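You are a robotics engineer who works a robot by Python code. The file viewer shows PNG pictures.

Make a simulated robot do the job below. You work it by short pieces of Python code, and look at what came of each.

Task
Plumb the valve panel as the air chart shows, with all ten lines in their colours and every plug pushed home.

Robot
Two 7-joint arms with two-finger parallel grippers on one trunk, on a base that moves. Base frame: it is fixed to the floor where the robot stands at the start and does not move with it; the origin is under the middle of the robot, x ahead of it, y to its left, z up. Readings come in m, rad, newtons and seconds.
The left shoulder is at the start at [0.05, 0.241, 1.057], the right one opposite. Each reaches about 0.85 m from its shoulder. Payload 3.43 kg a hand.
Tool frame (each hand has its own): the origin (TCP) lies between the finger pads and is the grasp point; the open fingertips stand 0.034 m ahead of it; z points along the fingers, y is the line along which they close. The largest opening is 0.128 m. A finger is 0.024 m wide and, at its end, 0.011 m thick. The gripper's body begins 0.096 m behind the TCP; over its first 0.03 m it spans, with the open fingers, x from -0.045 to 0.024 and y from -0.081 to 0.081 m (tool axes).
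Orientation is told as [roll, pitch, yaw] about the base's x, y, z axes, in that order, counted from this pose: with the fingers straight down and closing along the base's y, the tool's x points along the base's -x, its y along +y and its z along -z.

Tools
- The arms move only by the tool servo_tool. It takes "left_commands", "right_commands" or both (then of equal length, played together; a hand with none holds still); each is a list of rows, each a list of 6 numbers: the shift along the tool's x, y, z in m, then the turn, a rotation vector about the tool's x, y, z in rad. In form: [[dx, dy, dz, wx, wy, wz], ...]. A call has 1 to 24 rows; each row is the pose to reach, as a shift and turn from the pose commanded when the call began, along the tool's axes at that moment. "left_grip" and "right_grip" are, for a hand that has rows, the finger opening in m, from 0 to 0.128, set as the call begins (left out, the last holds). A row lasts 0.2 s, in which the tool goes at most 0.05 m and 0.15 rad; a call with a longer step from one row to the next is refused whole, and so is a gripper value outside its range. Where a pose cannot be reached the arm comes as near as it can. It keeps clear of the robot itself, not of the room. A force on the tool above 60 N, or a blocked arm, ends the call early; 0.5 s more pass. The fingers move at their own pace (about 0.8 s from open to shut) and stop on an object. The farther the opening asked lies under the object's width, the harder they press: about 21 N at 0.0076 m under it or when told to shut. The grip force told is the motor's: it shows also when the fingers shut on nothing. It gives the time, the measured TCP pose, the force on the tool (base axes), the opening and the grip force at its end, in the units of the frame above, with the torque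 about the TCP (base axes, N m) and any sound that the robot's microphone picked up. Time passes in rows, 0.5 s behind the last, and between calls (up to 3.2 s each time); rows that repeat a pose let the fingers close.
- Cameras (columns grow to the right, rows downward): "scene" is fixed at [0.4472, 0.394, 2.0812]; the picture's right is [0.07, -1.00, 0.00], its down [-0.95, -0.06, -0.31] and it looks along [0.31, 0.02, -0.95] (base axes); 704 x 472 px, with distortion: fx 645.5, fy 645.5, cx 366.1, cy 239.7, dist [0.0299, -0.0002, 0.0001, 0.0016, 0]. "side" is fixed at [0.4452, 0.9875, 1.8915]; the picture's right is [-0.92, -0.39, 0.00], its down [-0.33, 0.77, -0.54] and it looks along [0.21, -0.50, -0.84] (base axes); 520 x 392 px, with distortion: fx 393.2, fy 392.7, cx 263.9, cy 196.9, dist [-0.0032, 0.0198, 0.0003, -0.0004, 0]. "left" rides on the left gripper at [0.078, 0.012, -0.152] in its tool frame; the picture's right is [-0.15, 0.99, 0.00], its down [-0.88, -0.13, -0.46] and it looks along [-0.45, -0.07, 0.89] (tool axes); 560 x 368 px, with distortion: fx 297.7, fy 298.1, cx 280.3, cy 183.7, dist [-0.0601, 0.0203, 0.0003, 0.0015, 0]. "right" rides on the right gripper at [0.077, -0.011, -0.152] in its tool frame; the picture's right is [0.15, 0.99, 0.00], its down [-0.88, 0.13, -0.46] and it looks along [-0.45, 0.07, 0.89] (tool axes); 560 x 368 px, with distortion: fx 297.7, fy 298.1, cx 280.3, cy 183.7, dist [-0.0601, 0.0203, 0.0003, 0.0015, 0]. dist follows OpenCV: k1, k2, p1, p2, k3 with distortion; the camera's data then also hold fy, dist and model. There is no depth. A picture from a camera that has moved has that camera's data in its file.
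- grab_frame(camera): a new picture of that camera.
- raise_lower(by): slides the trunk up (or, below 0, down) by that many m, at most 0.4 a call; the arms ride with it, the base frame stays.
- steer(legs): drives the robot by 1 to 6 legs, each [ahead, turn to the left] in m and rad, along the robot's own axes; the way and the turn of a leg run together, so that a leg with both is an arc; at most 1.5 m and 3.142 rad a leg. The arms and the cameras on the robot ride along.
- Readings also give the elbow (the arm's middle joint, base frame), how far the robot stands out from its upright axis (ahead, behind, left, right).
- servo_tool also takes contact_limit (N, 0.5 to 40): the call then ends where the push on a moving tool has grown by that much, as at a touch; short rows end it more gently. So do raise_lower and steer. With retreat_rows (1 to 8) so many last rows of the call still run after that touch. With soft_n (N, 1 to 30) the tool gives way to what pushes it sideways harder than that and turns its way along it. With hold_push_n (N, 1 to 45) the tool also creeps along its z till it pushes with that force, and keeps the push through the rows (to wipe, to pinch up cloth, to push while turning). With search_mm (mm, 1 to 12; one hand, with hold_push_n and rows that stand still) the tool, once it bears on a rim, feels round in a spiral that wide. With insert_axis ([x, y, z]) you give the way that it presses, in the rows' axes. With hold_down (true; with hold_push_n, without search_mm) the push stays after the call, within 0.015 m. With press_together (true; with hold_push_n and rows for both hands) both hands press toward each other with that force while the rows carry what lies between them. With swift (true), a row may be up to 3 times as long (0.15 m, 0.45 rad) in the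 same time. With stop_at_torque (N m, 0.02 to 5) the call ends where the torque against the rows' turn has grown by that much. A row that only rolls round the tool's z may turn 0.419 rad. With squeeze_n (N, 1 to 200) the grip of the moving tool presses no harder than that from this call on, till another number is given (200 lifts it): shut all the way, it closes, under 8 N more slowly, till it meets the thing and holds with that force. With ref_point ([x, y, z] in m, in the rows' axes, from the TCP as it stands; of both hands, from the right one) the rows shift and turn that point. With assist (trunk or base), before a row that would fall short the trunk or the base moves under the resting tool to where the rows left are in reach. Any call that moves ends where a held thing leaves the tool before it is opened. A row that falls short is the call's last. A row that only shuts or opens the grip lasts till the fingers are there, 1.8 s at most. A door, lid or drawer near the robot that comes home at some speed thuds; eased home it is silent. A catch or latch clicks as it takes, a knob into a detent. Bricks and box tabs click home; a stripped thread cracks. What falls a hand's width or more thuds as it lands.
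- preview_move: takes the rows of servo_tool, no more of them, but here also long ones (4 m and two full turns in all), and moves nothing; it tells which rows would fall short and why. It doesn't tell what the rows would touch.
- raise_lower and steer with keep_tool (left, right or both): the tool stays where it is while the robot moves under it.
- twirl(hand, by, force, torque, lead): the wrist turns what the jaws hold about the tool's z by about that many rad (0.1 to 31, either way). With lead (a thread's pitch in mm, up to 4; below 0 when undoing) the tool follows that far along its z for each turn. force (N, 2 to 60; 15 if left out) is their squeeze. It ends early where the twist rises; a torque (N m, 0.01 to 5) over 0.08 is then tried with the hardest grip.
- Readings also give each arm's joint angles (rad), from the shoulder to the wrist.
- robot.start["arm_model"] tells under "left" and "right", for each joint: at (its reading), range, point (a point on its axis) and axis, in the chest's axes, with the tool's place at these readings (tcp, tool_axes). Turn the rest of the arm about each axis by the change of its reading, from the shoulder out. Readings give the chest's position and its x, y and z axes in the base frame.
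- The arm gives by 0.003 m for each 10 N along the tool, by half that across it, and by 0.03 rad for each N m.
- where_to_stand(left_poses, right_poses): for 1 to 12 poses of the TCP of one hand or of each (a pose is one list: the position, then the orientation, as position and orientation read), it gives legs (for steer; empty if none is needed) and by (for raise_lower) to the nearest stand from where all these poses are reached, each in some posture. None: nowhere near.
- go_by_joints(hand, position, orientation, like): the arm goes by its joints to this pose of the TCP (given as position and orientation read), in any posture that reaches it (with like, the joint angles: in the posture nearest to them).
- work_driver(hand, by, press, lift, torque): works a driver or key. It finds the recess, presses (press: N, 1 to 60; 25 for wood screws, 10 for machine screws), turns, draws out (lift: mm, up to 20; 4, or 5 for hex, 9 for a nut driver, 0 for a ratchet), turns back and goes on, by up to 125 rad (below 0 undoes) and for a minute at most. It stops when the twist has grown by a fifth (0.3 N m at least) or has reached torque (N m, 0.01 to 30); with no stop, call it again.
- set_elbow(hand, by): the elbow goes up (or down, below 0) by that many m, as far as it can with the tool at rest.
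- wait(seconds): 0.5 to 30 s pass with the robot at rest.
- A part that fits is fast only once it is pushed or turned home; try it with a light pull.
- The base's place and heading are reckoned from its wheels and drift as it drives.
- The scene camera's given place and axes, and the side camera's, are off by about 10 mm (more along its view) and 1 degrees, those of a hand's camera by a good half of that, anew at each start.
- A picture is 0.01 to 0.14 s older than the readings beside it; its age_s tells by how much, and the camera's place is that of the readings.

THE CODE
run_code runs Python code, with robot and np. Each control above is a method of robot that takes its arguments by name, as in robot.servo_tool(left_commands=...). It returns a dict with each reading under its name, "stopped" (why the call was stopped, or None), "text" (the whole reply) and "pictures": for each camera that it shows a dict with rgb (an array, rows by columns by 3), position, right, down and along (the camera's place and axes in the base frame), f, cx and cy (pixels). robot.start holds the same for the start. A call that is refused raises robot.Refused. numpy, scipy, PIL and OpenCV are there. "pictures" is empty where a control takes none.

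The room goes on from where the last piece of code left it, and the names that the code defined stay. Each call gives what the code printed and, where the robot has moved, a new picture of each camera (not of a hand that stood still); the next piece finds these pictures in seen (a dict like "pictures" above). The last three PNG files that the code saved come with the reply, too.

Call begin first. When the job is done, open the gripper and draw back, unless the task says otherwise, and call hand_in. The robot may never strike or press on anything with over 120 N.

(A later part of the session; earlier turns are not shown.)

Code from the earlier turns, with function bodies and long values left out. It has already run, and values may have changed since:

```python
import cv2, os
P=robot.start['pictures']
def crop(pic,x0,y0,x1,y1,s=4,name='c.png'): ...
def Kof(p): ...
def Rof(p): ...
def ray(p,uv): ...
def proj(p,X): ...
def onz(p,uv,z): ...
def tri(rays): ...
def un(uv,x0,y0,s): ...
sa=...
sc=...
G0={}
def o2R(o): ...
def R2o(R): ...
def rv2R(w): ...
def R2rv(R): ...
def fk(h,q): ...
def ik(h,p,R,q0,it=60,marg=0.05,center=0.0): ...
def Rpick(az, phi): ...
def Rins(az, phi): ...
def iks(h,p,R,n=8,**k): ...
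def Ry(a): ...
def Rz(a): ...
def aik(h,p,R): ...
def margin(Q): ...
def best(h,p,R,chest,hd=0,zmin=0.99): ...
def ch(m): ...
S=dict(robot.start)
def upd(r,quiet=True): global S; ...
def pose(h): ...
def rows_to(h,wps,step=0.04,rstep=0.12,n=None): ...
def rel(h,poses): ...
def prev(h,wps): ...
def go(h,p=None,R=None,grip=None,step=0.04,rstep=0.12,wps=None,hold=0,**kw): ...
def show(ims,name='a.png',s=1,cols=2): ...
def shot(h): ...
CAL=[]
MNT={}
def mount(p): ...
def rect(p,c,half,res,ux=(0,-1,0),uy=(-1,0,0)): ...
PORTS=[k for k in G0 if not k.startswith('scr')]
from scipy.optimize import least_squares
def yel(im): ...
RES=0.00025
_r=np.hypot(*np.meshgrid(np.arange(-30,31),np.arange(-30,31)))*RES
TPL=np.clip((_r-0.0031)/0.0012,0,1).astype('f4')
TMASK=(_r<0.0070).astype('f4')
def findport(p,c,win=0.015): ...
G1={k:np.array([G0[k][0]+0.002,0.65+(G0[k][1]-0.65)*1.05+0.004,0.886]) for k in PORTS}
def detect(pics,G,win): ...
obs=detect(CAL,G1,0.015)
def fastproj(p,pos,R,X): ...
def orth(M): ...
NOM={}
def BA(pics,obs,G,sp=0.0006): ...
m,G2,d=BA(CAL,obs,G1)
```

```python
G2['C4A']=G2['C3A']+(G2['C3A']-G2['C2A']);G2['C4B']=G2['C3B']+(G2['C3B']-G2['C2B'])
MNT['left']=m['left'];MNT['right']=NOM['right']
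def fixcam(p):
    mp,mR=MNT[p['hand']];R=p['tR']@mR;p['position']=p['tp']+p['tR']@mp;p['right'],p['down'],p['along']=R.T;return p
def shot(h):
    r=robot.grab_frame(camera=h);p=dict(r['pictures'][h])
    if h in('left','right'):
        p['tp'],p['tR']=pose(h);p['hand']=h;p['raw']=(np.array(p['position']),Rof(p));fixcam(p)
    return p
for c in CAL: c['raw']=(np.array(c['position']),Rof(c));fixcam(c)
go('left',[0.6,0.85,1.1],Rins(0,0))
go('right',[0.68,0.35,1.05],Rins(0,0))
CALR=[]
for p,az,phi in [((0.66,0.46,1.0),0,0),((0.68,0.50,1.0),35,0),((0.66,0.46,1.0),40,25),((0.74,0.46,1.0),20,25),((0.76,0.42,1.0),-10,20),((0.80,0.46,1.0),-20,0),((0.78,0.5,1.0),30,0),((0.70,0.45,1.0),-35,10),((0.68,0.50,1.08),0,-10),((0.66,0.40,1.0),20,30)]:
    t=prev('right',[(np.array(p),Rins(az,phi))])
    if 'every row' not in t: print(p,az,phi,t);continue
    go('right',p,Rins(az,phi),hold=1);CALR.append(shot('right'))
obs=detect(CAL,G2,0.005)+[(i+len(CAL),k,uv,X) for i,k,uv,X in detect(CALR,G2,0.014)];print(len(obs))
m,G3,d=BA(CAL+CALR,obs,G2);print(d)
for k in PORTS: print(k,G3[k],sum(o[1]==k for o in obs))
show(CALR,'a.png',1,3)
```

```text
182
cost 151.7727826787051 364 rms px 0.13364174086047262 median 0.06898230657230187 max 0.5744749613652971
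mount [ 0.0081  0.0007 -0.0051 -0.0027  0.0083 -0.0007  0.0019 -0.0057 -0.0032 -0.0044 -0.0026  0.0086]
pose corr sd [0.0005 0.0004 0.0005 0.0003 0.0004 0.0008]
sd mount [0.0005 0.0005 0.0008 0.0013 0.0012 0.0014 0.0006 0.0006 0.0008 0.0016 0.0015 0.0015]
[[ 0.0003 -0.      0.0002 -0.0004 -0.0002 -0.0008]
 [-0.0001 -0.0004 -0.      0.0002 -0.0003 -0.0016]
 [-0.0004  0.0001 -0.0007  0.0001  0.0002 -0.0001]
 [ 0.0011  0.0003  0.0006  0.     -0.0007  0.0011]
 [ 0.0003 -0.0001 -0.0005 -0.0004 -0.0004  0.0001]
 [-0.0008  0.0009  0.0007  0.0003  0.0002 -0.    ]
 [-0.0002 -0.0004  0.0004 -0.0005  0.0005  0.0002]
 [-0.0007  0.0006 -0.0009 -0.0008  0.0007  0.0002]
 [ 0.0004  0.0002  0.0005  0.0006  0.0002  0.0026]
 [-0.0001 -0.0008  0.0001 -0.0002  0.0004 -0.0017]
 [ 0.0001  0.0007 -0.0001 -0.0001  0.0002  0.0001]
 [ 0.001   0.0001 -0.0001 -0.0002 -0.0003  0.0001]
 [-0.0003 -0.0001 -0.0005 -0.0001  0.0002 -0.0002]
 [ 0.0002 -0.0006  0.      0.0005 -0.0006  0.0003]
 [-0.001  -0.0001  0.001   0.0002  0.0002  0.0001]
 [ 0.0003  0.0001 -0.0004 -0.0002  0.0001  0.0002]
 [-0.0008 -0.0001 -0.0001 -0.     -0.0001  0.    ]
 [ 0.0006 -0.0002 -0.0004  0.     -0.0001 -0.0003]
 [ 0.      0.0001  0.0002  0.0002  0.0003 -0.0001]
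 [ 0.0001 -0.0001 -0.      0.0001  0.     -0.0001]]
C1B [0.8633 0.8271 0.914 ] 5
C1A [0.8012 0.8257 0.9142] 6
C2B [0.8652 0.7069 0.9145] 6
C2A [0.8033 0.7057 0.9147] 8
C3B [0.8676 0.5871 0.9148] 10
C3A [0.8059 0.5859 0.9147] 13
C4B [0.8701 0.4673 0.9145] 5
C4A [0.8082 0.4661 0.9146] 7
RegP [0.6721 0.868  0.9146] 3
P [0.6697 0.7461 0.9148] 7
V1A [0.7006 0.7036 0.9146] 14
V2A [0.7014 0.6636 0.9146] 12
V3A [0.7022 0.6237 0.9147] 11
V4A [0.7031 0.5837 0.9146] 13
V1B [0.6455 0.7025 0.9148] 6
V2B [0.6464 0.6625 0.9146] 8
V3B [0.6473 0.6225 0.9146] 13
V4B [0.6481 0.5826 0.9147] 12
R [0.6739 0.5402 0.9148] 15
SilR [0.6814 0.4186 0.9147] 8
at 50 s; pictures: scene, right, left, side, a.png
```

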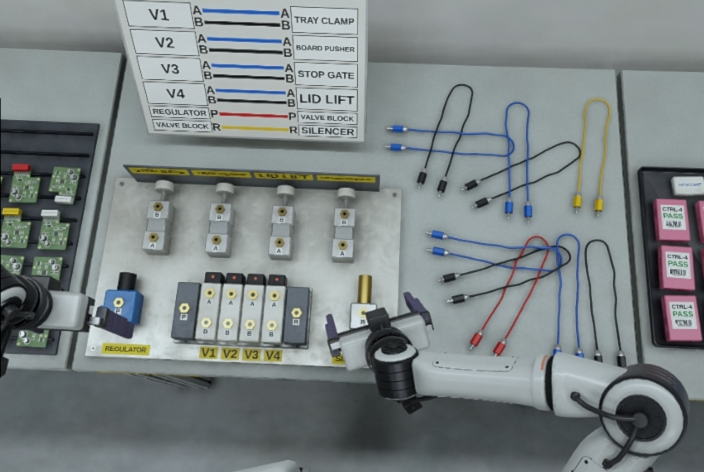

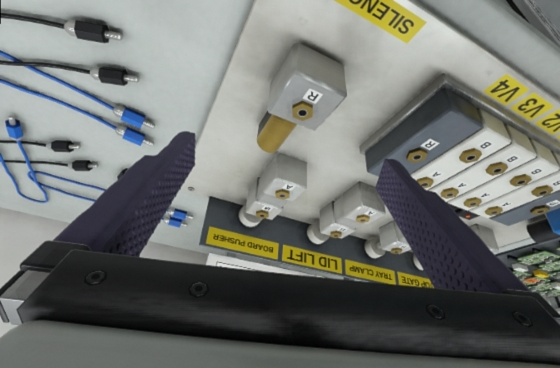

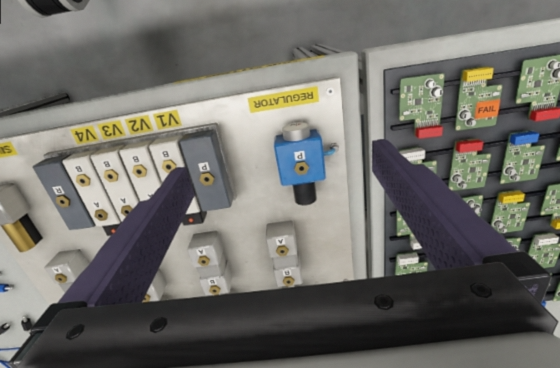

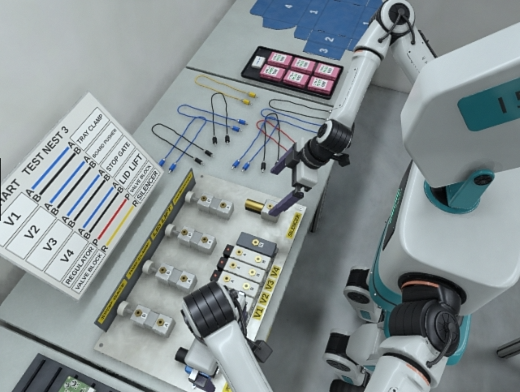

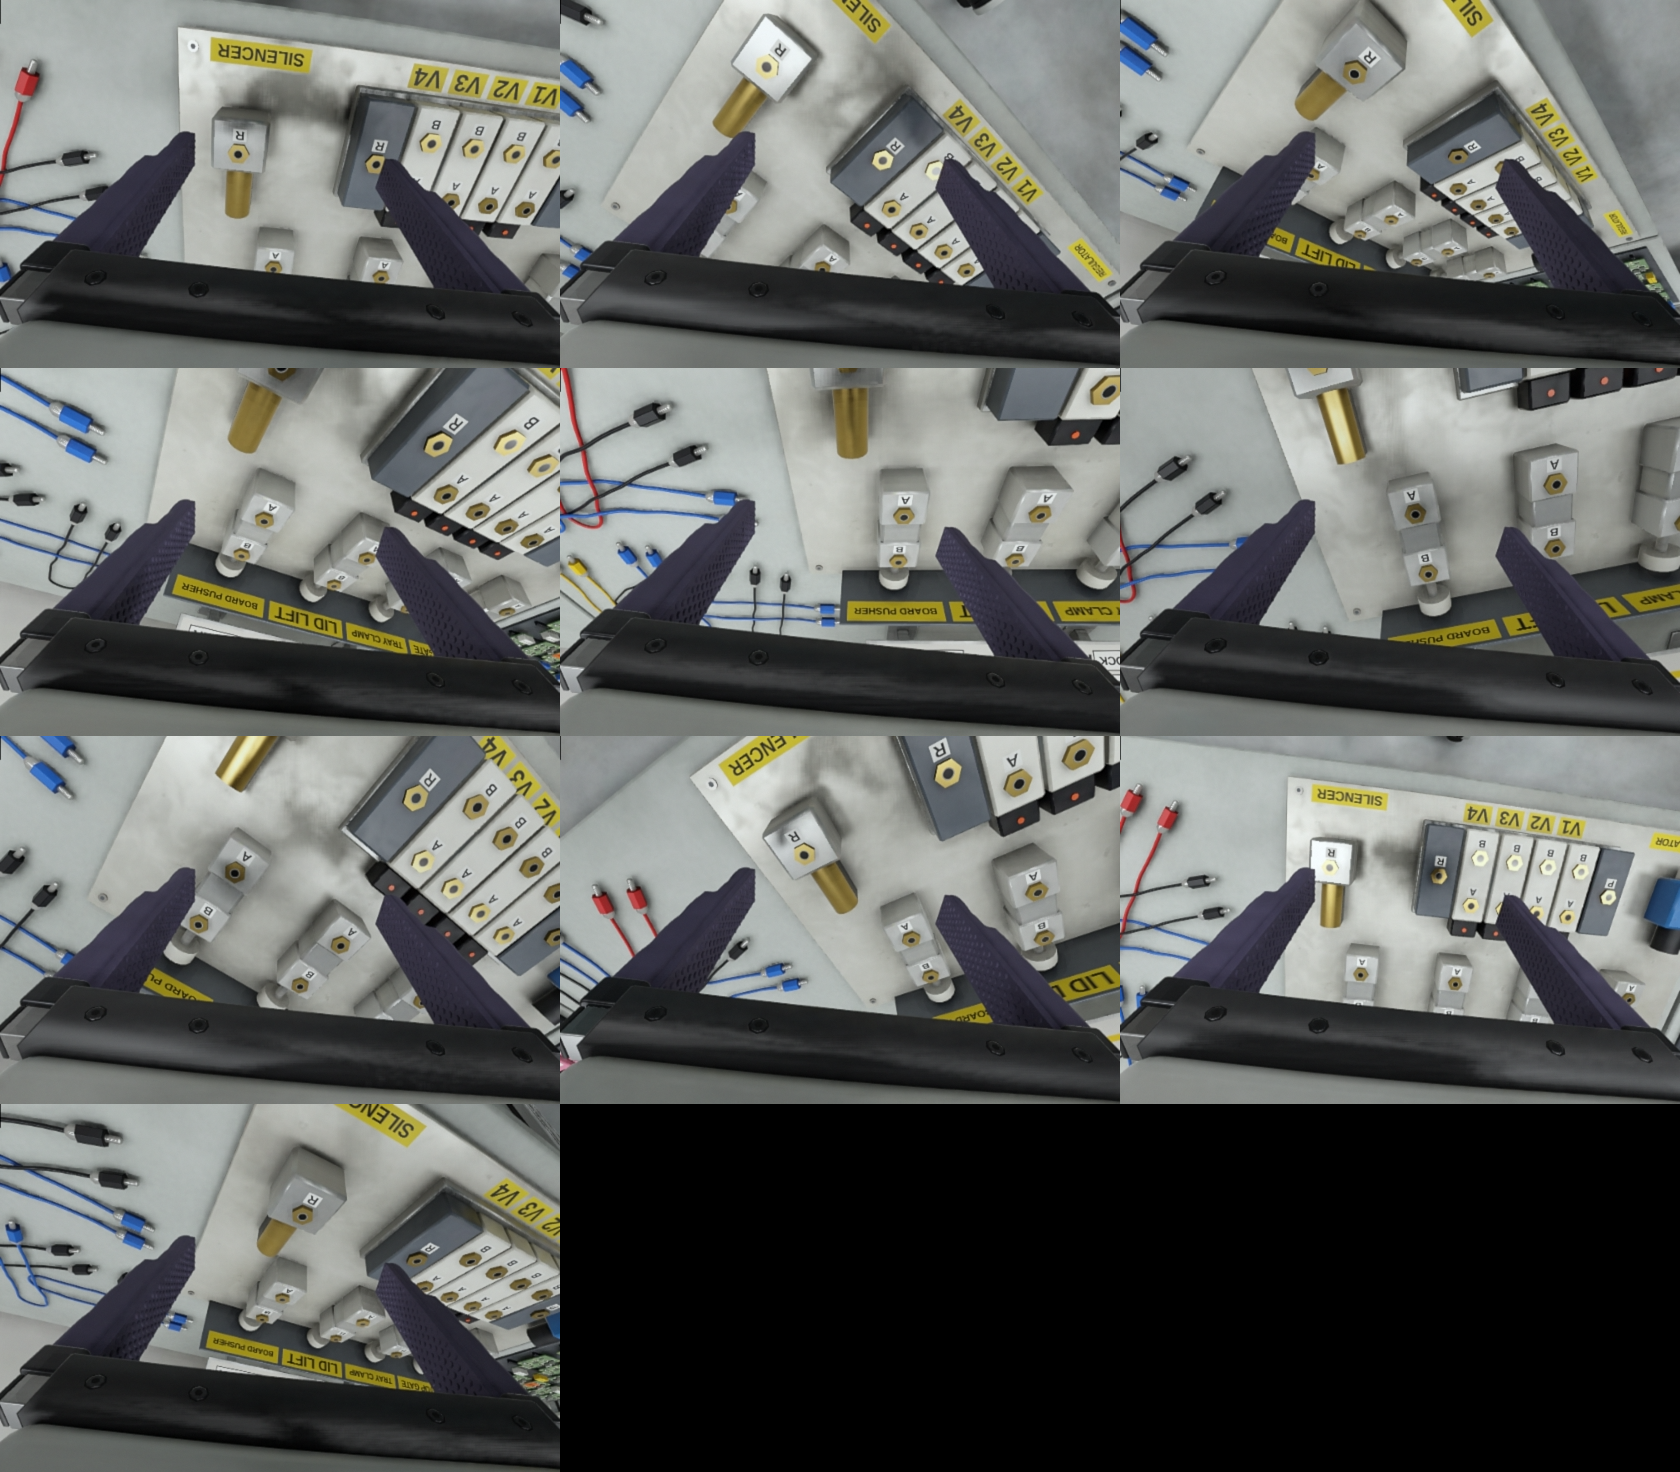

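```python
MNT.update(m);G=G3
for c in CAL+CALR: fixcam(c)
for k in G: G[k][2]=0.9147
def mark(im,pts,col=(0,255,0),s=1,r=2):
    im=im.copy()
    for u in np.atleast_2d(pts): cv2.circle(im,(int(round((u[0]+.5)*s-.5)),int(round((u[1]+.5)*s-.5))),r,col,-1)
    return im
ims=[]
for c in (CAL[5],CALR[5]):
    pts=[c['tp']+c['tR']@np.array([x,y,0.034]) for x in(-.012,.012) for y in(-.064,.064)]
    im=mark(cv2.resize(c['rgb'],None,fx=4,fy=4,interpolation=cv2.INTER_CUBIC),proj(c,pts),s=4,r=3)
    ims+=[im[480:880,560:960],im[480:880,1400:1800]]
show(ims,'a.png',1,4)
FIX={}
for nm,dd,x0,y0 in (('scene',sa,70,150),('side',sc,0,60)):
    p=dict(P[nm]);uv=np.array([un(dd[k],x0,y0,4) for k in PORTS]);X=np.array([G[k] for k in PORTS])
    f=lambda x:np.r_[((fastproj(p,p['position']+x[:3],orth(Rof(p))@rv2R(x[3:]),X)-uv)/0.25).ravel(),x[:3]/0.02,x[3:]/0.03]
    s=least_squares(f,np.zeros(6));print(nm,s.x,np.sqrt((s.fun[:-6]**2).mean())*0.25)
    FIX[nm]=(p['position']+s.x[:3],orth(Rof(p))@rv2R(s.x[3:]))
def fixed(p,nm):
    p=dict(p);p['position']=FIX[nm][0];p['right'],p['down'],p['along']=FIX[nm][1].T;return p
SC0=fixed(P['scene'],'scene');SD0=fixed(P['side'],'side')
for k,a,b in [('red1',(424,1077),(1211,420)),('red2',(518,1113),(1245,387)),('yel',(829,525),(986,168)),('blk',(1007,1164),(1335,209)),('blu',(110,309),(690,429))]:
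    X,e=tri([ray(SC0,un(a,370,70,4)),ray(SD0,un(b,0,60,4))]);print(k,X,np.array(e))
V=[]
for p in [(0.70,0.22,0.95),(0.80,0.22,0.95),(0.80,0.10,0.95),(0.82,0.03,0.95)]:
    go('right',p,Rins(0,0),hold=1);V.append(shot('right'))
show(V,'b.png',1.6,2)
```

```text
scene [ 0.0109 -0.0059 -0.004  -0.0073 -0.0079  0.0029] 0.08920668680445765
side [ 0.016  -0.0172 -0.0153  0.0016 -0.0017  0.0082] 0.08526273165010378
red1 [0.6541 0.2066 0.8687] [0.0004 0.0004]
red2 [0.6404 0.1629 0.8675] [0.0006 0.0006]
yel [0.9419 0.0106 0.8666] [0.001 0.001]
blk [ 0.6325 -0.0598  0.8674] [0.0004 0.0004]
blu [1.0407 0.373  0.8637] [0.0001 0.0001]
OFF right 0.0035 0.005
OFF right 0.0033 0.005
OFF right 0.0039 0.011
at 58 s; pictures: scene, right, side, a.png, b.png
```

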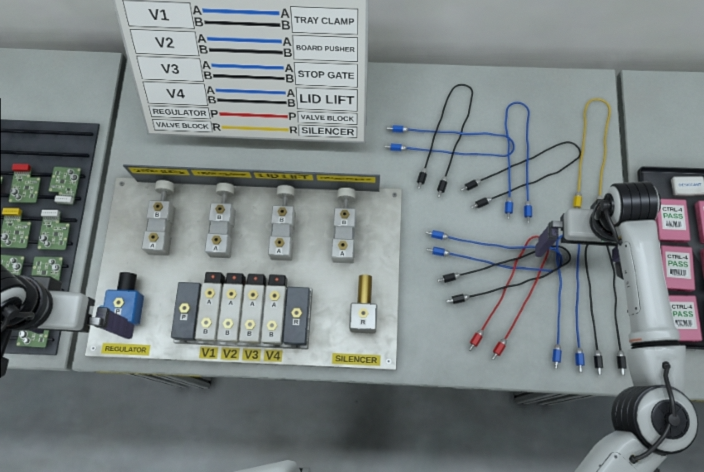

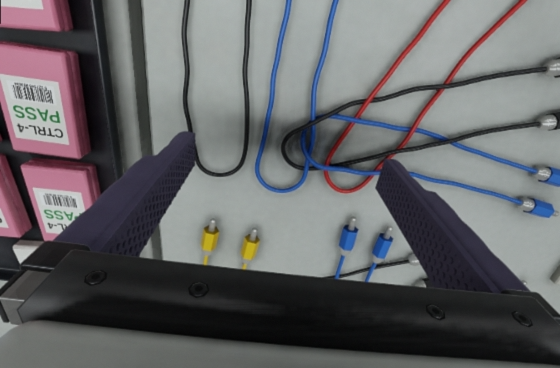

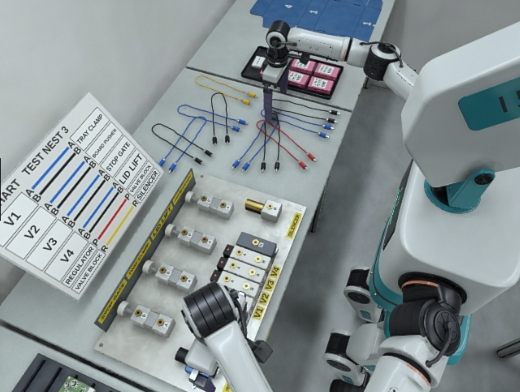

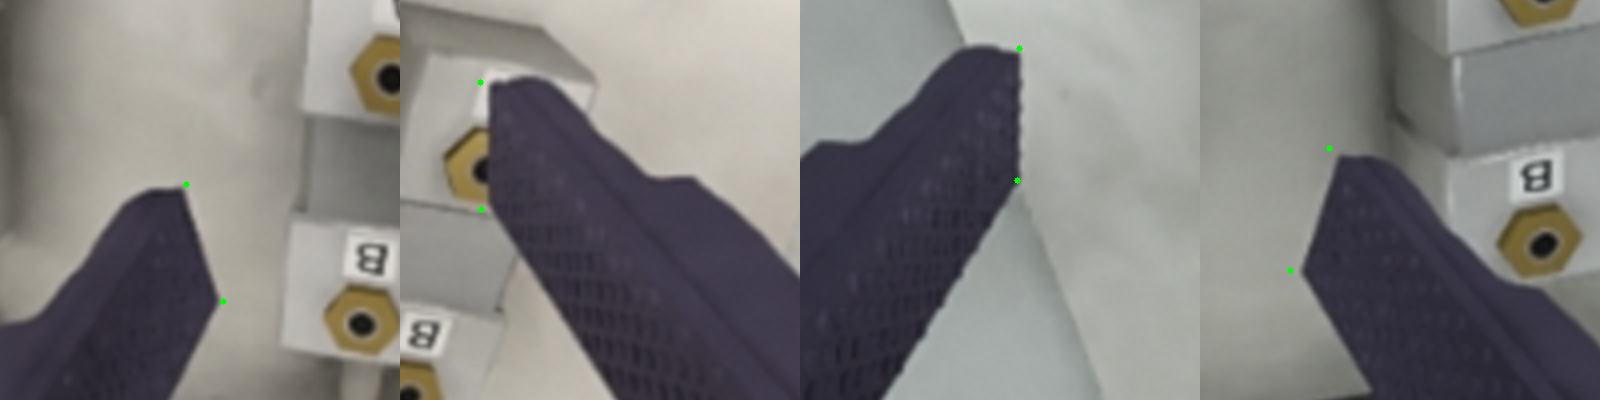

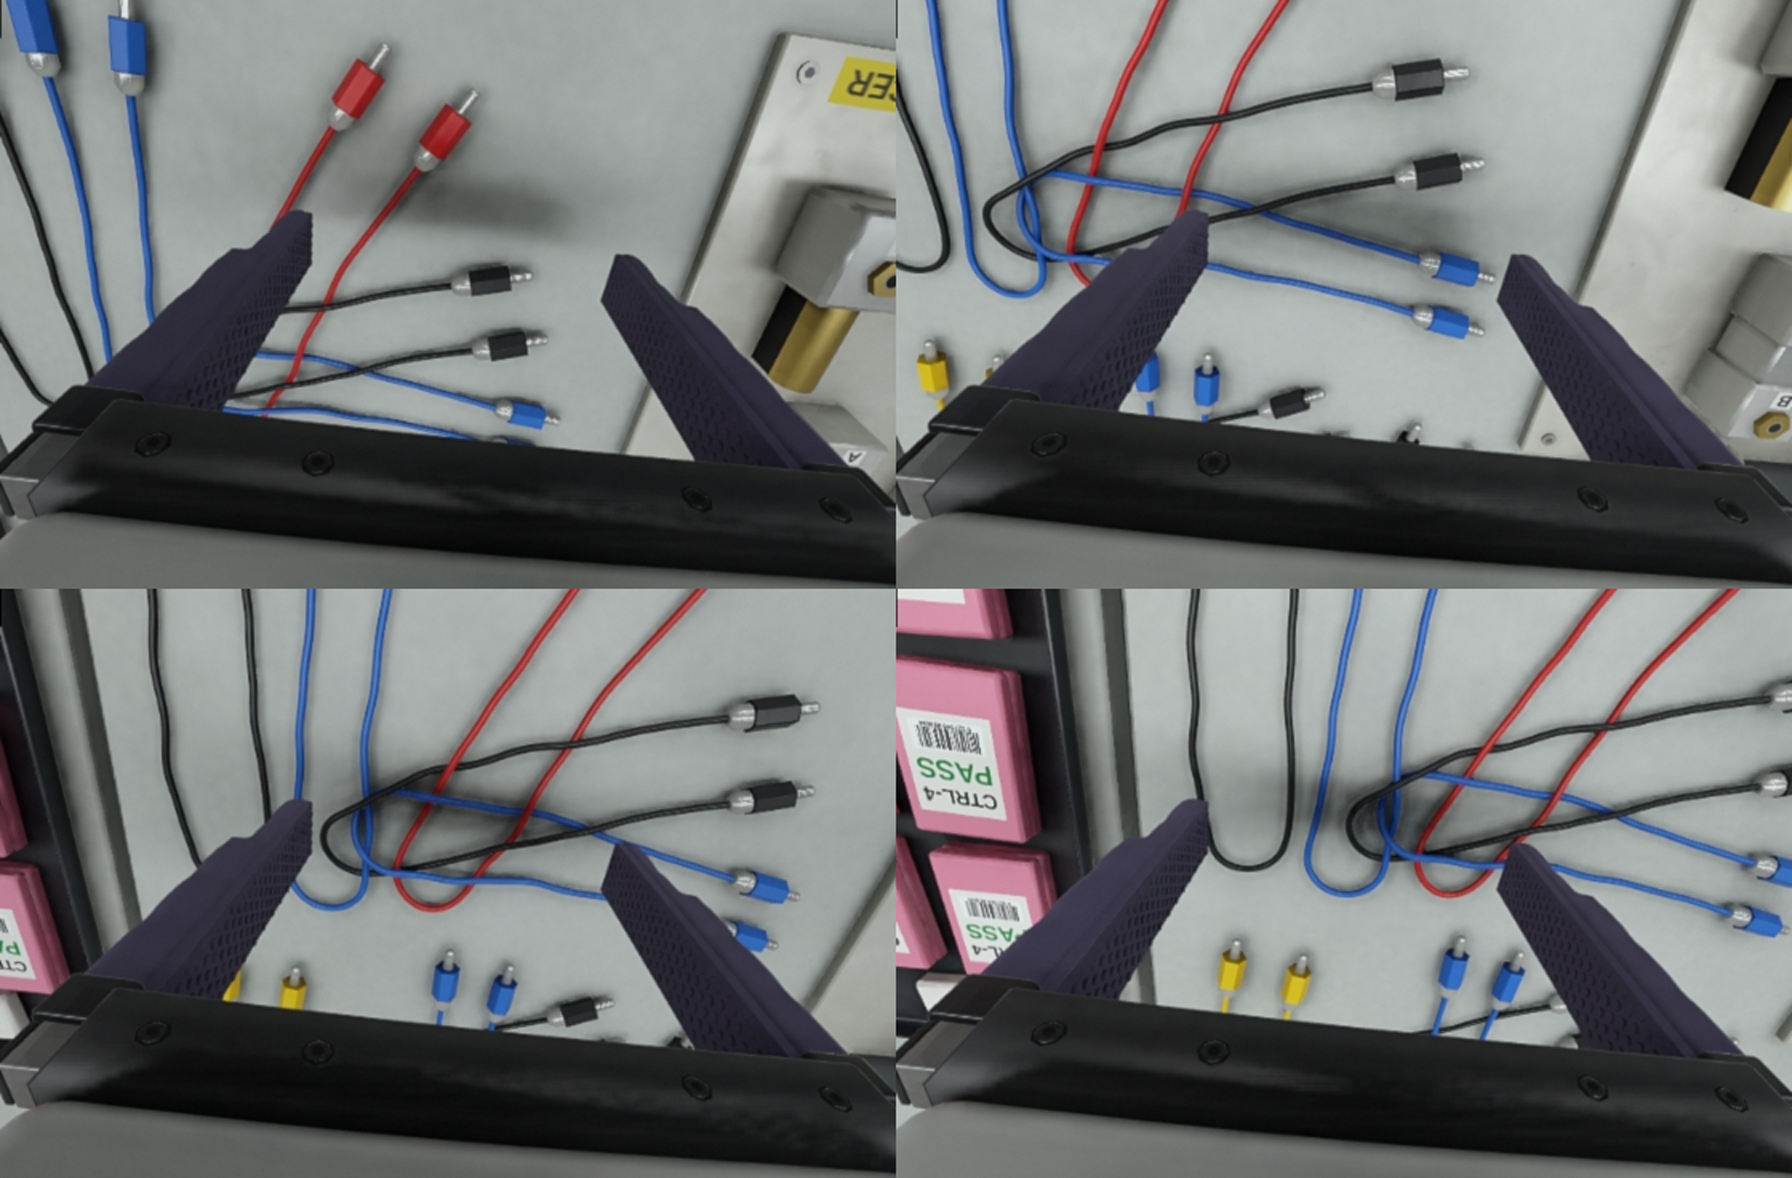

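```python
show([rect(V[2],[0.80,0.11,0.862],(0.09,0.06),0.0002),rect(V[3],[0.80,0.11,0.862],(0.09,0.06),0.0002)],'a.png',1,2)
def grid(im,half,res,stepm=0.005):
    im=im.copy();hx,hy=(half,half) if np.isscalar(half) else half;H,W=im.shape[:2]
    for t in np.arange(-0.2,0.2,stepm):
        L=14 if abs(t/0.01-round(t/0.01))<1e-3 else 7
        if abs(t)<1e-6:L=28
        i=int(round((t+hx)/res));j=int(round((t+hy)/res))
        if 0<=i<W: im[:L,i]=(255,0,255);im[-L:,i]=(255,0,255)
        if 0<=j<H: im[j,:L]=(255,0,255);im[j,-L:]=(255,0,255)
    return im
c=onz(SC0,un((355,915),370,70,4),0.868);print(c)
show([grid(rect(v,c,(0.04,0.025),0.0001),(0.04,0.025),0.0001) for v in V[:3]+[CALR[4]]],'b.png',1,2)
show([rect(SC0,[0.88,0.17,0.862],(0.3,0.33),0.0006)],'c.png')
```

```text
[0.7296 0.2403 0.868 ]
at 58 s; pictures: a.png, b.png, c.png
```

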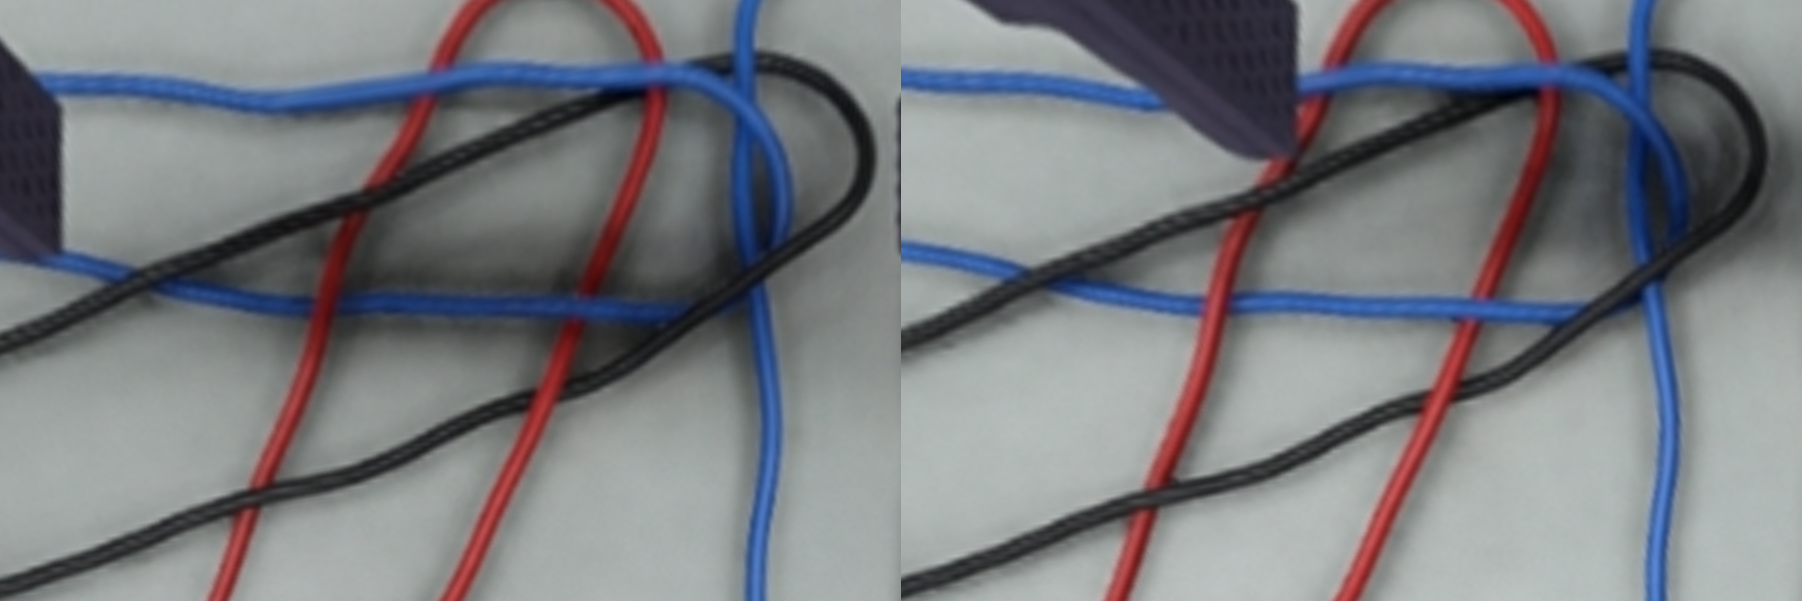

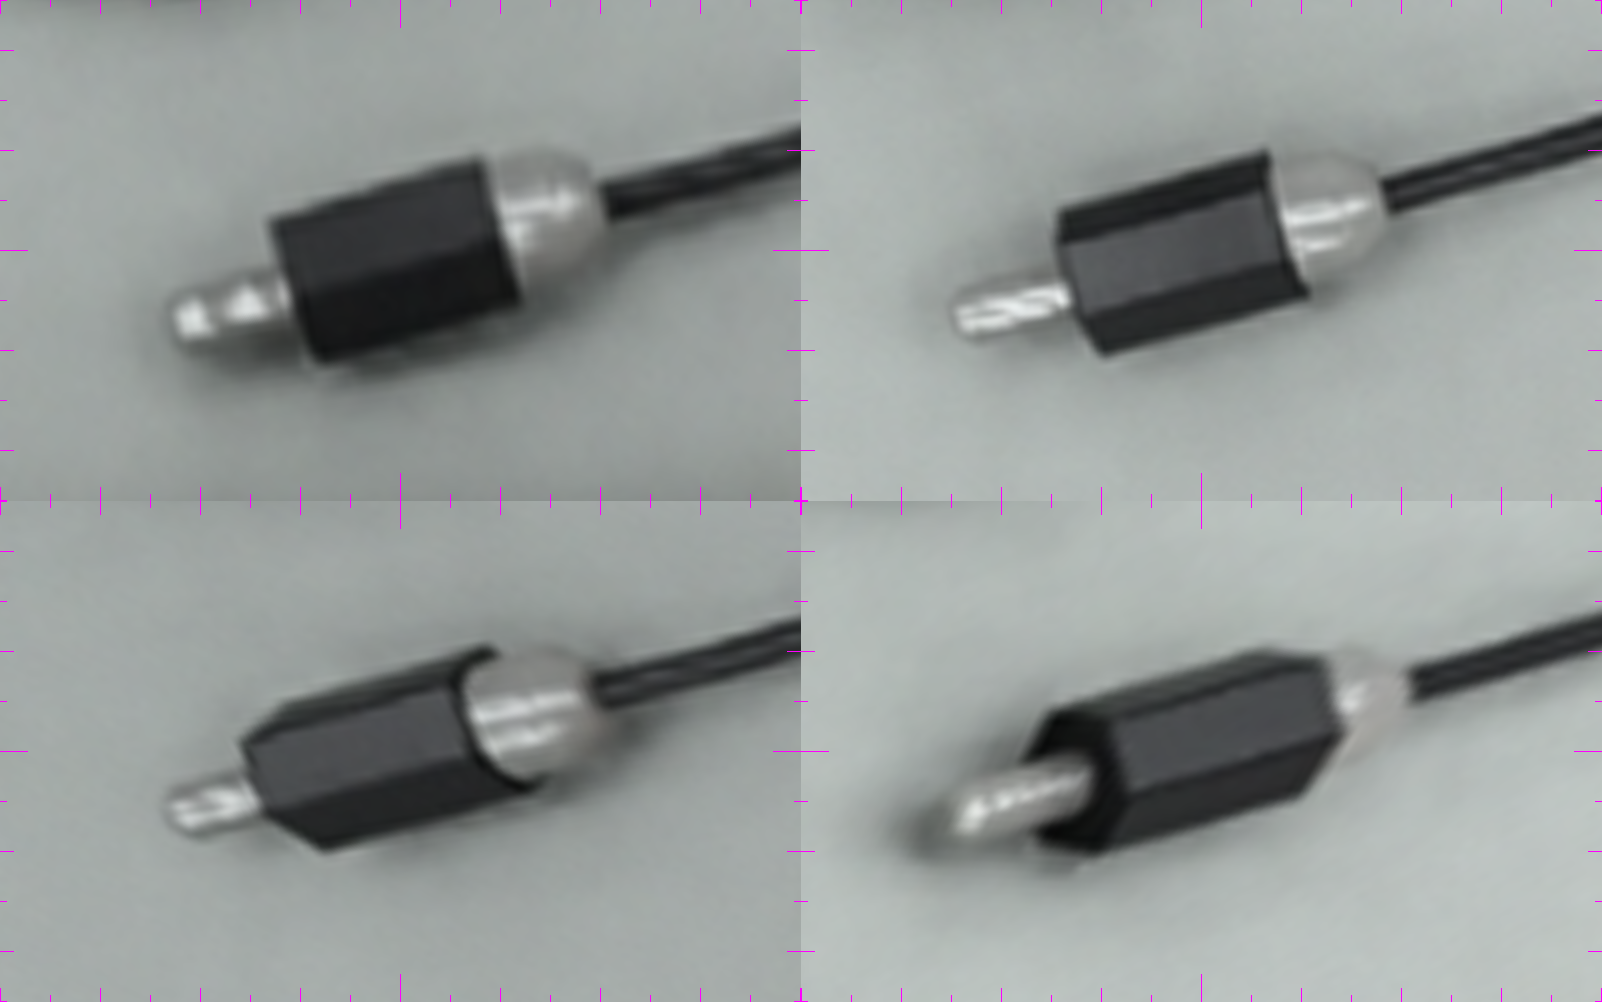

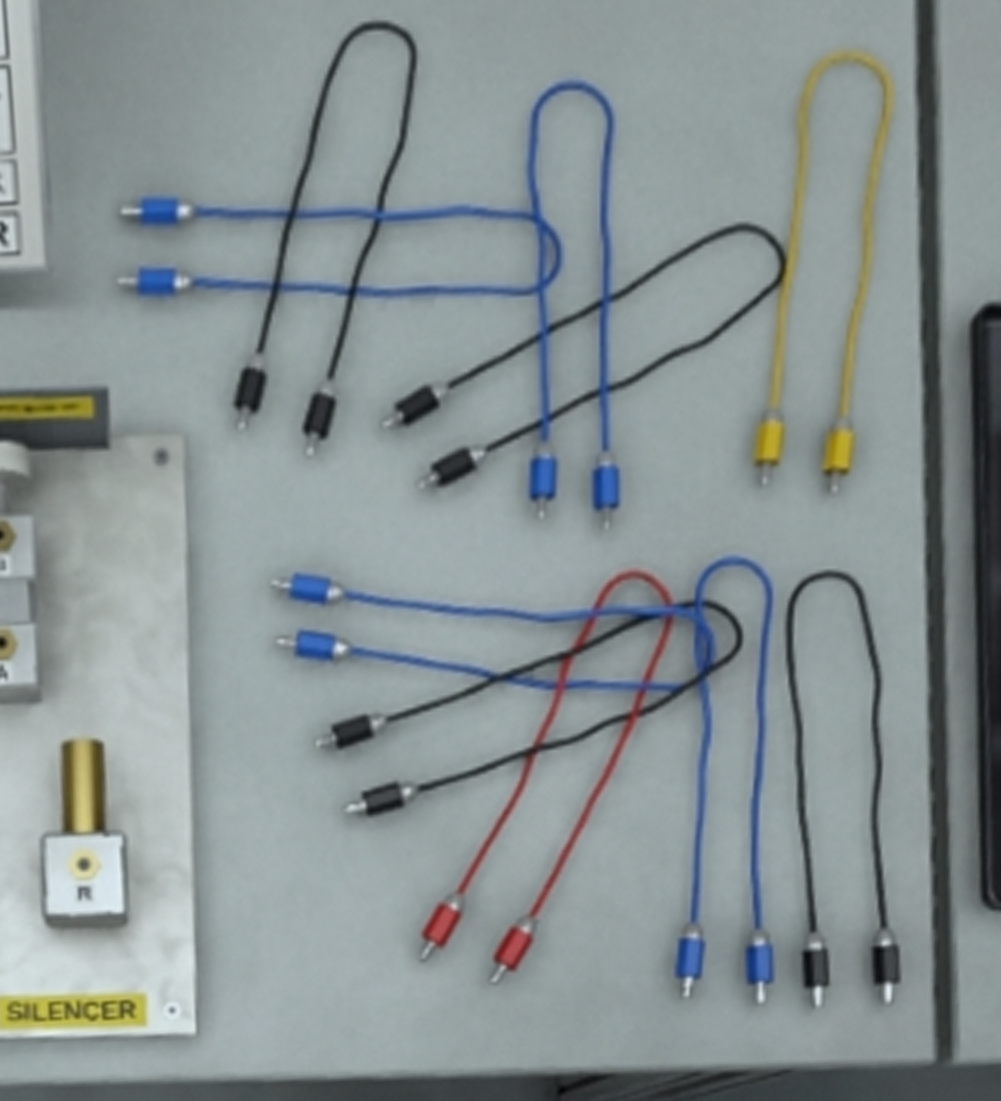

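```python
ZT=0.860
print(' '*22+''.join(str(abs(a)//10%10) for a in range(-180,180,20)))
for h in ('right','left'):
  for chest in [(0.35,0.35,1.2),(0.35,0.2,1.2)]:
    print(h,chest)
    for x in (0.63,0.72,0.82,0.95,1.05):
        s='x=%.2f '%x
        for y in (0.37,0.25,0.12,-0.05):
            s+=' y=%5.2f '%y+''.join(ch(best(h,np.array([x,y,0.89]),Rpick(az,35),np.array(chest),0,0.97)[0]) for az in range(-180,180,20))
        print(s)
    print('top-down')
    for x in (0.63,0.72,0.82,0.95,1.05):
        s='x=%.2f '%x
        for y in (0.37,0.25,0.12,-0.05):
            s+=' y=%5.2f '%y+''.join(ch(best(h,np.array([x,y,0.895]),Rpick(az,90),np.array(chest),0,0.97)[0]) for az in range(-180,180,20))
        print(s)
```

```text
864208642024680246
right (0.35, 0.35, 1.2)
x=0.63  y= 0.37 410......310013586 y= 0.25 4322110010...13575 y= 0.12 33222210....135654 y=-0.05 211111...024686323
x=0.72  y= 0.37 1.......0321246974 y= 0.25 211111112100246863 y= 0.12 211222110.01358642 y=-0.05 211112200135875211
x=0.82  y= 0.37 .......024445897.. y= 0.25 ....0122432357962. y= 0.12 ...11223222469740. y=-0.05 ..2222433357962...
x=0.95  y= 0.37 .......0357887.... y= 0.25 ......24577797.... y= 0.12 .....334667995.... y=-0.05 .....45677994.....
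x=1.05  y= 0.37 ........04563..... y= 0.25 .......257984..... y= 0.12 ......0689772..... y=-0.05 ......489871......
top-down
x=0.63  y= 0.37 444444444444444444 y= 0.25 111111111111111111 y= 0.12 000000000000000000 y=-0.05 222222222222222222
x=0.72  y= 0.37 555555555555555555 y= 0.25 444444444444444444 y= 0.12 333333333333333333 y=-0.05 555555555555555555
x=0.82  y= 0.37 555555555555555555 y= 0.25 666666666666666666 y= 0.12 666666666666666666 y=-0.05 666666666666666666
x=0.95  y= 0.37 .................. y= 0.25 555555555555555555 y= 0.12 666666666666666666 y=-0.05 555555555555555555
x=1.05  y= 0.37 .................. y= 0.25 .................. y= 0.12 .................. y=-0.05 ..................
right (0.35, 0.2, 1.2)
x=0.63  y= 0.37 ..........14346641 y= 0.25 31.......321013685 y= 0.12 4321100020...13575 y=-0.05 3222221....0135753
x=0.72  y= 0.37 .........02456652. y= 0.25 ........0332346863 y= 0.12 210001113100246864 y=-0.05 211122210.01368542
x=0.82  y= 0.37 .........1356652.. y= 0.25 .......013556886.. y= 0.12 .....012333357962. y=-0.05 ..012224222469740.
x=0.95  y= 0.37 .........02443.... y= 0.25 ........246787.... y= 0.12 ......13577797.... y=-0.05 .....334667994....
x=1.05  y= 0.37 ...........1...... y= 0.25 .........2453..... y= 0.12 .......147884..... y=-0.05 ......1699670.....
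top-down
x=0.63  y= 0.37 000000000000000000 y= 0.25 444444444444444444 y= 0.12 222222222222222222 y=-0.05 000000000000000000
x=0.72  y= 0.37 000000000000000000 y= 0.25 444444444444444444 y= 0.12 555555555555555555 y=-0.05 333333333333333333
x=0.82  y= 0.37 .................. y= 0.25 444444444444444444 y= 0.12 666666666666666666 y=-0.05 666666666666666666
x=0.95  y= 0.37 .................. y= 0.25 .................. y= 0.12 555555555555555555 y=-0.05 666666666666666666
x=1.05  y= 0.37 .................. y= 0.25 .................. y= 0.12 .................. y=-0.05 ..................
left (0.35, 0.35, 1.2)
x=0.63  y= 0.37 467531..022....012 y= 0.25 146742123......... y= 0.12 ..2455420......... y=-0.05 ..................
x=0.72  y= 0.37 146964211310...... y= 0.25 .157753341........ y= 0.12 ...345420......... y=-0.05 ..................
x=0.82  y= 0.37 ..17975434210..... y= 0.25 ...57866531....... y= 0.12 ....34431......... y=-0.05 ..................
x=0.95  y= 0.37 .....7978642...... y= 0.25 .....566420....... y= 0.12 ......220......... y=-0.05 ..................
x=1.05  y= 0.37 ......47652....... y= 0.25 ......1430........ y= 0.12 .................. y=-0.05 ..................
top-down
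x=0.63  y= 0.37 333333333333333333 y= 0.25 333333333333333333 y= 0.12 .................. y=-0.05 ..................
x=0.72  y= 0.37 666666666666666666 y= 0.25 333333333333333333 y= 0.12 .................. y=-0.05 ..................
x=0.82  y= 0.37 666666666666666666 y= 0.25 222222222222222222 y= 0.12 .................. y=-0.05 ..................
x=0.95  y= 0.37 222222222222222222 y= 0.25 .................. y= 0.12 .................. y=-0.05 ..................
x=1.05  y= 0.37 .................. y= 0.25 .................. y= 0.12 .................. y=-0.05 ..................
left (0.35, 0.2, 1.2)
x=0.63  y= 0.37 3565420...01122223 y= 0.25 467531...13..00113 y= 0.12 257642113......... y=-0.05 ..134431..........
x=0.72  y= 0.37 23577420.013222111 y= 0.25 246964201230000.00 y= 0.12 .257753341........ y=-0.05 ...244320.........
x=0.82  y= 0.37 ..25885322332210.. y= 0.25 ..279753343210.... y= 0.12 ...57865631....... y=-0.05 ....23320.........
x=0.95  y= 0.37 .....698765431.... y= 0.25 .....7977752...... y= 0.12 .....676531....... y=-0.05 ......11..........
x=1.05  y= 0.37 ......388974...... y= 0.25 ......48763....... y= 0.12 ......2431........ y=-0.05 ..................
top-down
x=0.63  y= 0.37 000000000000000000 y= 0.25 222222222222222222 y= 0.12 333333333333333333 y=-0.05 ..................
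x=0.72  y= 0.37 444444444444444444 y= 0.25 555555555555555555 y= 0.12 333333333333333333 y=-0.05 ..................
x=0.82  y= 0.37 666666666666666666 y= 0.25 666666666666666666 y= 0.12 333333333333333333 y=-0.05 ..................
x=0.95  y= 0.37 666666666666666666 y= 0.25 444444444444444444 y= 0.12 .................. y=-0.05 ..................
x=1.05  y= 0.37 .................. y= 0.25 .................. y= 0.12 .................. y=-0.05 ..................
at 58 s; pictures: none, as the robot has not moved
```

```python
print('az -90..90 step 15')
for chest,hd in [((0.30,0.40,1.2),30),((0.30,0.45,1.2),20),((0.25,0.62,1.2),0),((0.33,0.36,1.2),35)]:
  print(chest,hd);chest=np.array(chest)
  for nm in ['C1B','C1A','C2B','C2A','C3B','C3A','C4B','C4A','RegP','P','V1B','V1A','V2B','V3B','V4B','V4A','R','SilR']:
    s='%5s: '%nm
    for h in ('left','right'):
        s+=h+' '+''.join(ch(best(h,G[nm]+[0,0,0.05],Rins(az,32),chest,hd,1.02)[0]) for az in range(-90,91,15))+'  '
    print(s)
```

```text
az -90..90 step 15
(0.3, 0.4, 1.2) 30
  C1B: left ....3577653..  right .........00..  
  C1A: left ..26899987643  right ........01232  
  C2B: left ..046665431..  right .....13456777  
  C2A: left .478887765421  right ....013456777  
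  C3B: left ..34443310...  right ..23456677889  
  C3A: left 34566654321..  right 1223455665667  
  C4B: left ..11110......  right 2334455544567  
  C4A: left 123333210....  right 3334443322345  
 RegP: left 4678976656654  right ..........011  
    P: left 6787544445554  right ......0123456  
  V1B: left 7865432234544  right .....01234566  
  V1A: left 7897655556543  right ....012345677  
  V2B: left 7764332234543  right ...0112345555  
  V3B: left 8754322234432  right 1111223443334  
  V4B: left 8654322344322  right 2222233432222  
  V4A: left 7876555543221  right 2223344433334  
    R: left 7765444432210  right 3333344221112  
 SilR: left 444443210....  right 344321......0  
(0.3, 0.45, 1.2) 20
  C1B: left ..36899877642  right ..........0..  
  C1A: left 2689988776554  right .........1121  
  C2B: left .47888876532.  right .....02345565  
  C2A: left 6899877765433  right .....12345666  
  C3B: left 14566554310..  right ..13456788899  
  C3A: left 677777654321.  right 0123345666678  
  C4B: left .2333210.....  right 2334556555679  
  C4A: left 344443210....  right 3344454333456  
 RegP: left 6787543333444  right ..........001  
    P: left 7754322223444  right ......0123445  
  V1B: left 6543211112444  right .....01234566  
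  V1A: left 7765433334544  right .....01235566  
  V2B: left 6532111123444  right ...0012344445  
  V3B: left 6432111224433  right 0001123343334  
  V4B: left 6432112233322  right 1112233322223  
  V4A: left 8754433443321  right 1122334433334  
    R: left 7543333432211  right 2233343211112  
 SilR: left 555443200....  right 444320.....01  
(0.25, 0.62, 1.2) 0
  C1B: left 5899988765543  right .........0...  
  C1A: left 7887655655443  right .......012221  
  C2B: left 589998765431.  right .....12344441  
  C2A: left 8987667654432  right ....123456665  
  C3B: left 366665431....  right ..12456788875  
  C3A: left 67776654210..  right 0123457778998  
  C4B: left .12221.......  right .345678999985  
  C4A: left 3343321......  right 3445566667898  
 RegP: left 6532110112333  right ........01222  
    P: left 5432111234443  right ....012345666  
  V1B: left 4321111234443  right ..00123444456  
  V1A: left 6543323454443  right ..00123456677  
  V2B: left 4322122343332  right 0011234433445  
  V3B: left 5432223433221  right 1122343322345  
  V4B: left 5433344322110  right 2233432212234  
  V4A: left 8655555432100  right 2234454334457  
    R: left 76555432110..  right 3344432222345  
 SilR: left 333221.......  right 3443211112346  
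(0.33, 0.36, 1.2) 35
  C1B: left ....1466653..  right ..........10.  
  C1A: left ...4799987653  right .........1232  
  C2B: left ...466654320.  right .....13456777  
  C2A: left .367888765432  right .....12456777  
  C3B: left ..34444321...  right ..23455677778  
  C3A: left 345666554210.  right 1223445655556  
  C4B: left ..122210.....  right 2334445433456  
  C4A: left 133443210....  right 3333443222234  
 RegP: left 2568987666655  right ..........001  
    P: left 6787654444554  right .......123455  
  V1B: left 6876433233454  right ......0124556  
  V1A: left 6788655455554  right .....01235667  
  V2B: left 7865432223444  right ....011234555  
  V3B: left 7754322233433  right 0001122344334  
  V4B: left 8654322234332  right 1111223433222  
  V4A: left 7876544454321  right 2222334543333  
    R: left 7764433343211  right 3323334321111  
 SilR: left 455543210....  right 4443210......
at 58 s; pictures: none, as the robot has not moved
```

```python
TW={'a':0.0,'t':np.zeros(3)}
def w_(p): return Rz(TW['a'])@np.array(p,float)+TW['t']
def pose(h): return w_(S[h+'_position']),Rz(TW['a'])@o2R(S[h+'_orientation'])
def base():
    x,y,a=S['robot x, y, heading'];p=w_([x,y,0]);return np.array([p[0],p[1],np.degrees(a+TW['a'])])
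def chest(): return w_(S['chest position'])
def joints(h): return np.array(S[h+'_joint angles'])
def force(h): return Rz(TW['a'])@np.array(S[h+'_wrist_force'])
USED=set()
def localize(pics,win=0.012,verbose=True):
    A=[];B=[];W=[]
    for c in pics:
        for k in PORTS:
            if k in USED or np.linalg.norm(G[k]-c['position'])>0.5: continue
            f=findport(c,G[k],win)
            if f and f[2]>0.75: A.append(f[1]);B.append(G[k]);W.append(k)
    if not A: print('no ports seen');return
    A=np.array(A);B=np.array(B);c0=np.r_[base()[:2],0]
    f=lambda x:np.r_[(((A-c0)@Rz(x[2]).T+c0+[x[0],x[1],0]-B)[:,:2]/0.0007).ravel(),x[:2]/0.006,x[2]/0.012]
    s=least_squares(f,np.zeros(3),loss='soft_l1',f_scale=2,x_scale=0.001);x=s.x;R=Rz(x[2]);t=c0-R@c0+[x[0],x[1],0]
    TW['a']+=x[2];TW['t']=R@TW['t']+t
    for c in pics: c['tp']=R@c['tp']+t;c['tR']=R@c['tR'];fixcam(c)
    if verbose: print('localize',W,'corr',x,'res mm',round(np.abs(s.fun[:-3]).max()*0.7,2),'base',base())
def drive(x,y,hd,**kw):
    b=base();d=np.array([x,y])-b[:2];L=np.linalg.norm(d);legs=[];cur=np.radians(b[2])
    wrap=lambda a:(a+np.pi)%(2*np.pi)-np.pi
    if L>0.015:
        a=np.arctan2(d[1],d[0])
        if abs(wrap(a-cur))>np.pi/2: a=wrap(a+np.pi);L=-L
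        legs+=[[0,float(wrap(a-cur))],[float(L),0]];cur=a
    legs.append([0,float(wrap(np.radians(hd)-cur))])
    r=upd(robot.steer(legs=legs,**kw));print('base',base());return r
go('right',[0.62,0.30,1.08],Rins(0,0));go('left',[0.60,0.70,1.08],Rins(0,0))
drive(0.31,0.40,0)
pl=shot('left');pr=shot('right');localize([pl,pr],0.015);localize([pl,pr],0.005)
print(joints('left'),joints('right'))
```

```text
OFF left 0.0041 0.005
base [ 0.3105  0.3984 -0.8594]
localize ['C2B', 'C2A', 'C3B', 'C3A', 'RegP', 'P', 'V1A', 'V2A', 'V3A', 'V4A', 'V2B', 'V3B', 'V4B', 'R', 'SilR', 'R', 'SilR'] corr [-0.0011  0.0006 -0.0032] res mm 1.1 base [ 0.3094  0.399  -1.0402]
localize ['C2B', 'C2A', 'C3B', 'C3A', 'RegP', 'P', 'V1A', 'V2A', 'V3A', 'V4A', 'V2B', 'V3B', 'V4B', 'R', 'SilR', 'R', 'SilR'] corr [-0.      0.     -0.0001] res mm 1.1 base [ 0.3094  0.3991 -1.0438]
[ 2.035  1.014 -1.623  2.065 -1.192  1.754 -2.066] [ 1.826  0.721 -1.403  1.932 -1.257  1.806 -1.88 ]
at 66 s; pictures: scene, right, left, side
```

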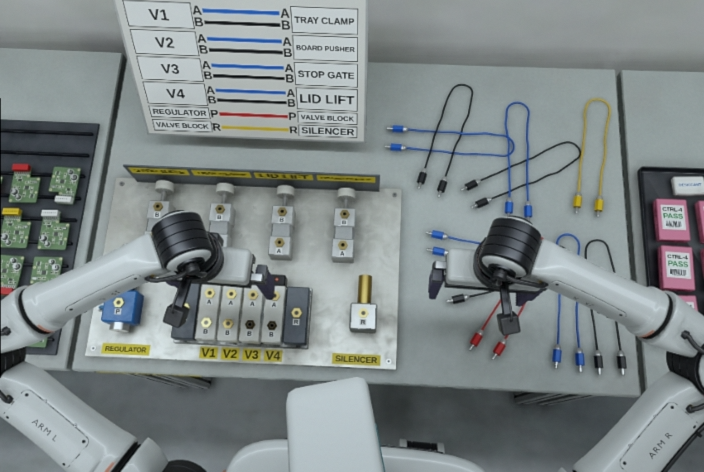

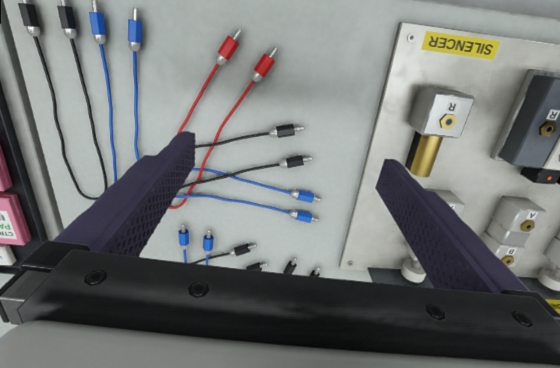

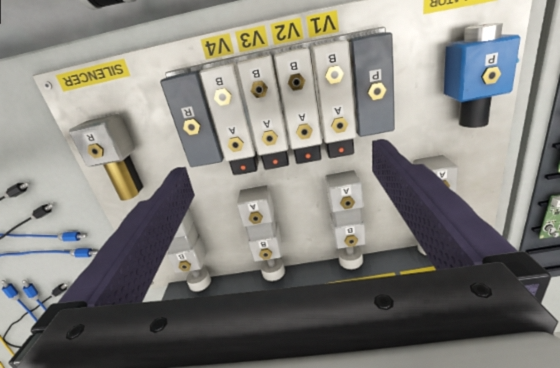

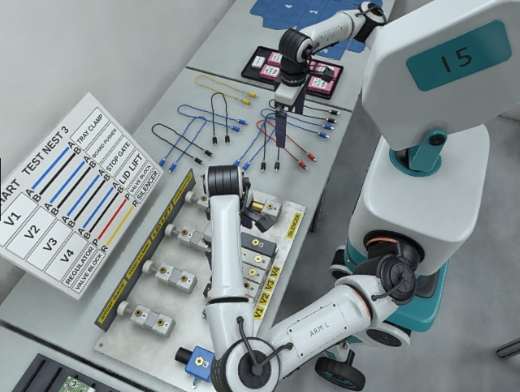

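```python
V2=[]
for p,az,phi in [((0.93,0.20,0.97),0,10),((1.0,0.20,0.97),0,22),((0.99,0.10,0.97),0,20)]:
    t=prev('right',[(np.array(p),Rins(az,phi))])
    if 'every row' not in t: print(p,az,phi,t);continue
    go('right',p,Rins(az,phi),hold=1);V2.append(shot('right'))
show(V2,'a.png',1.6,2)
show([rect(v,[1.03,0.2,0.862],(0.14,0.08),0.0003) for v in V2],'b.png',1,2)
print(joints('right'))
```

```text
[ 1.573  0.571 -1.508  0.981 -1.738  1.299 -2.742]
at 70 s; pictures: scene, right, side, a.png, b.png
```

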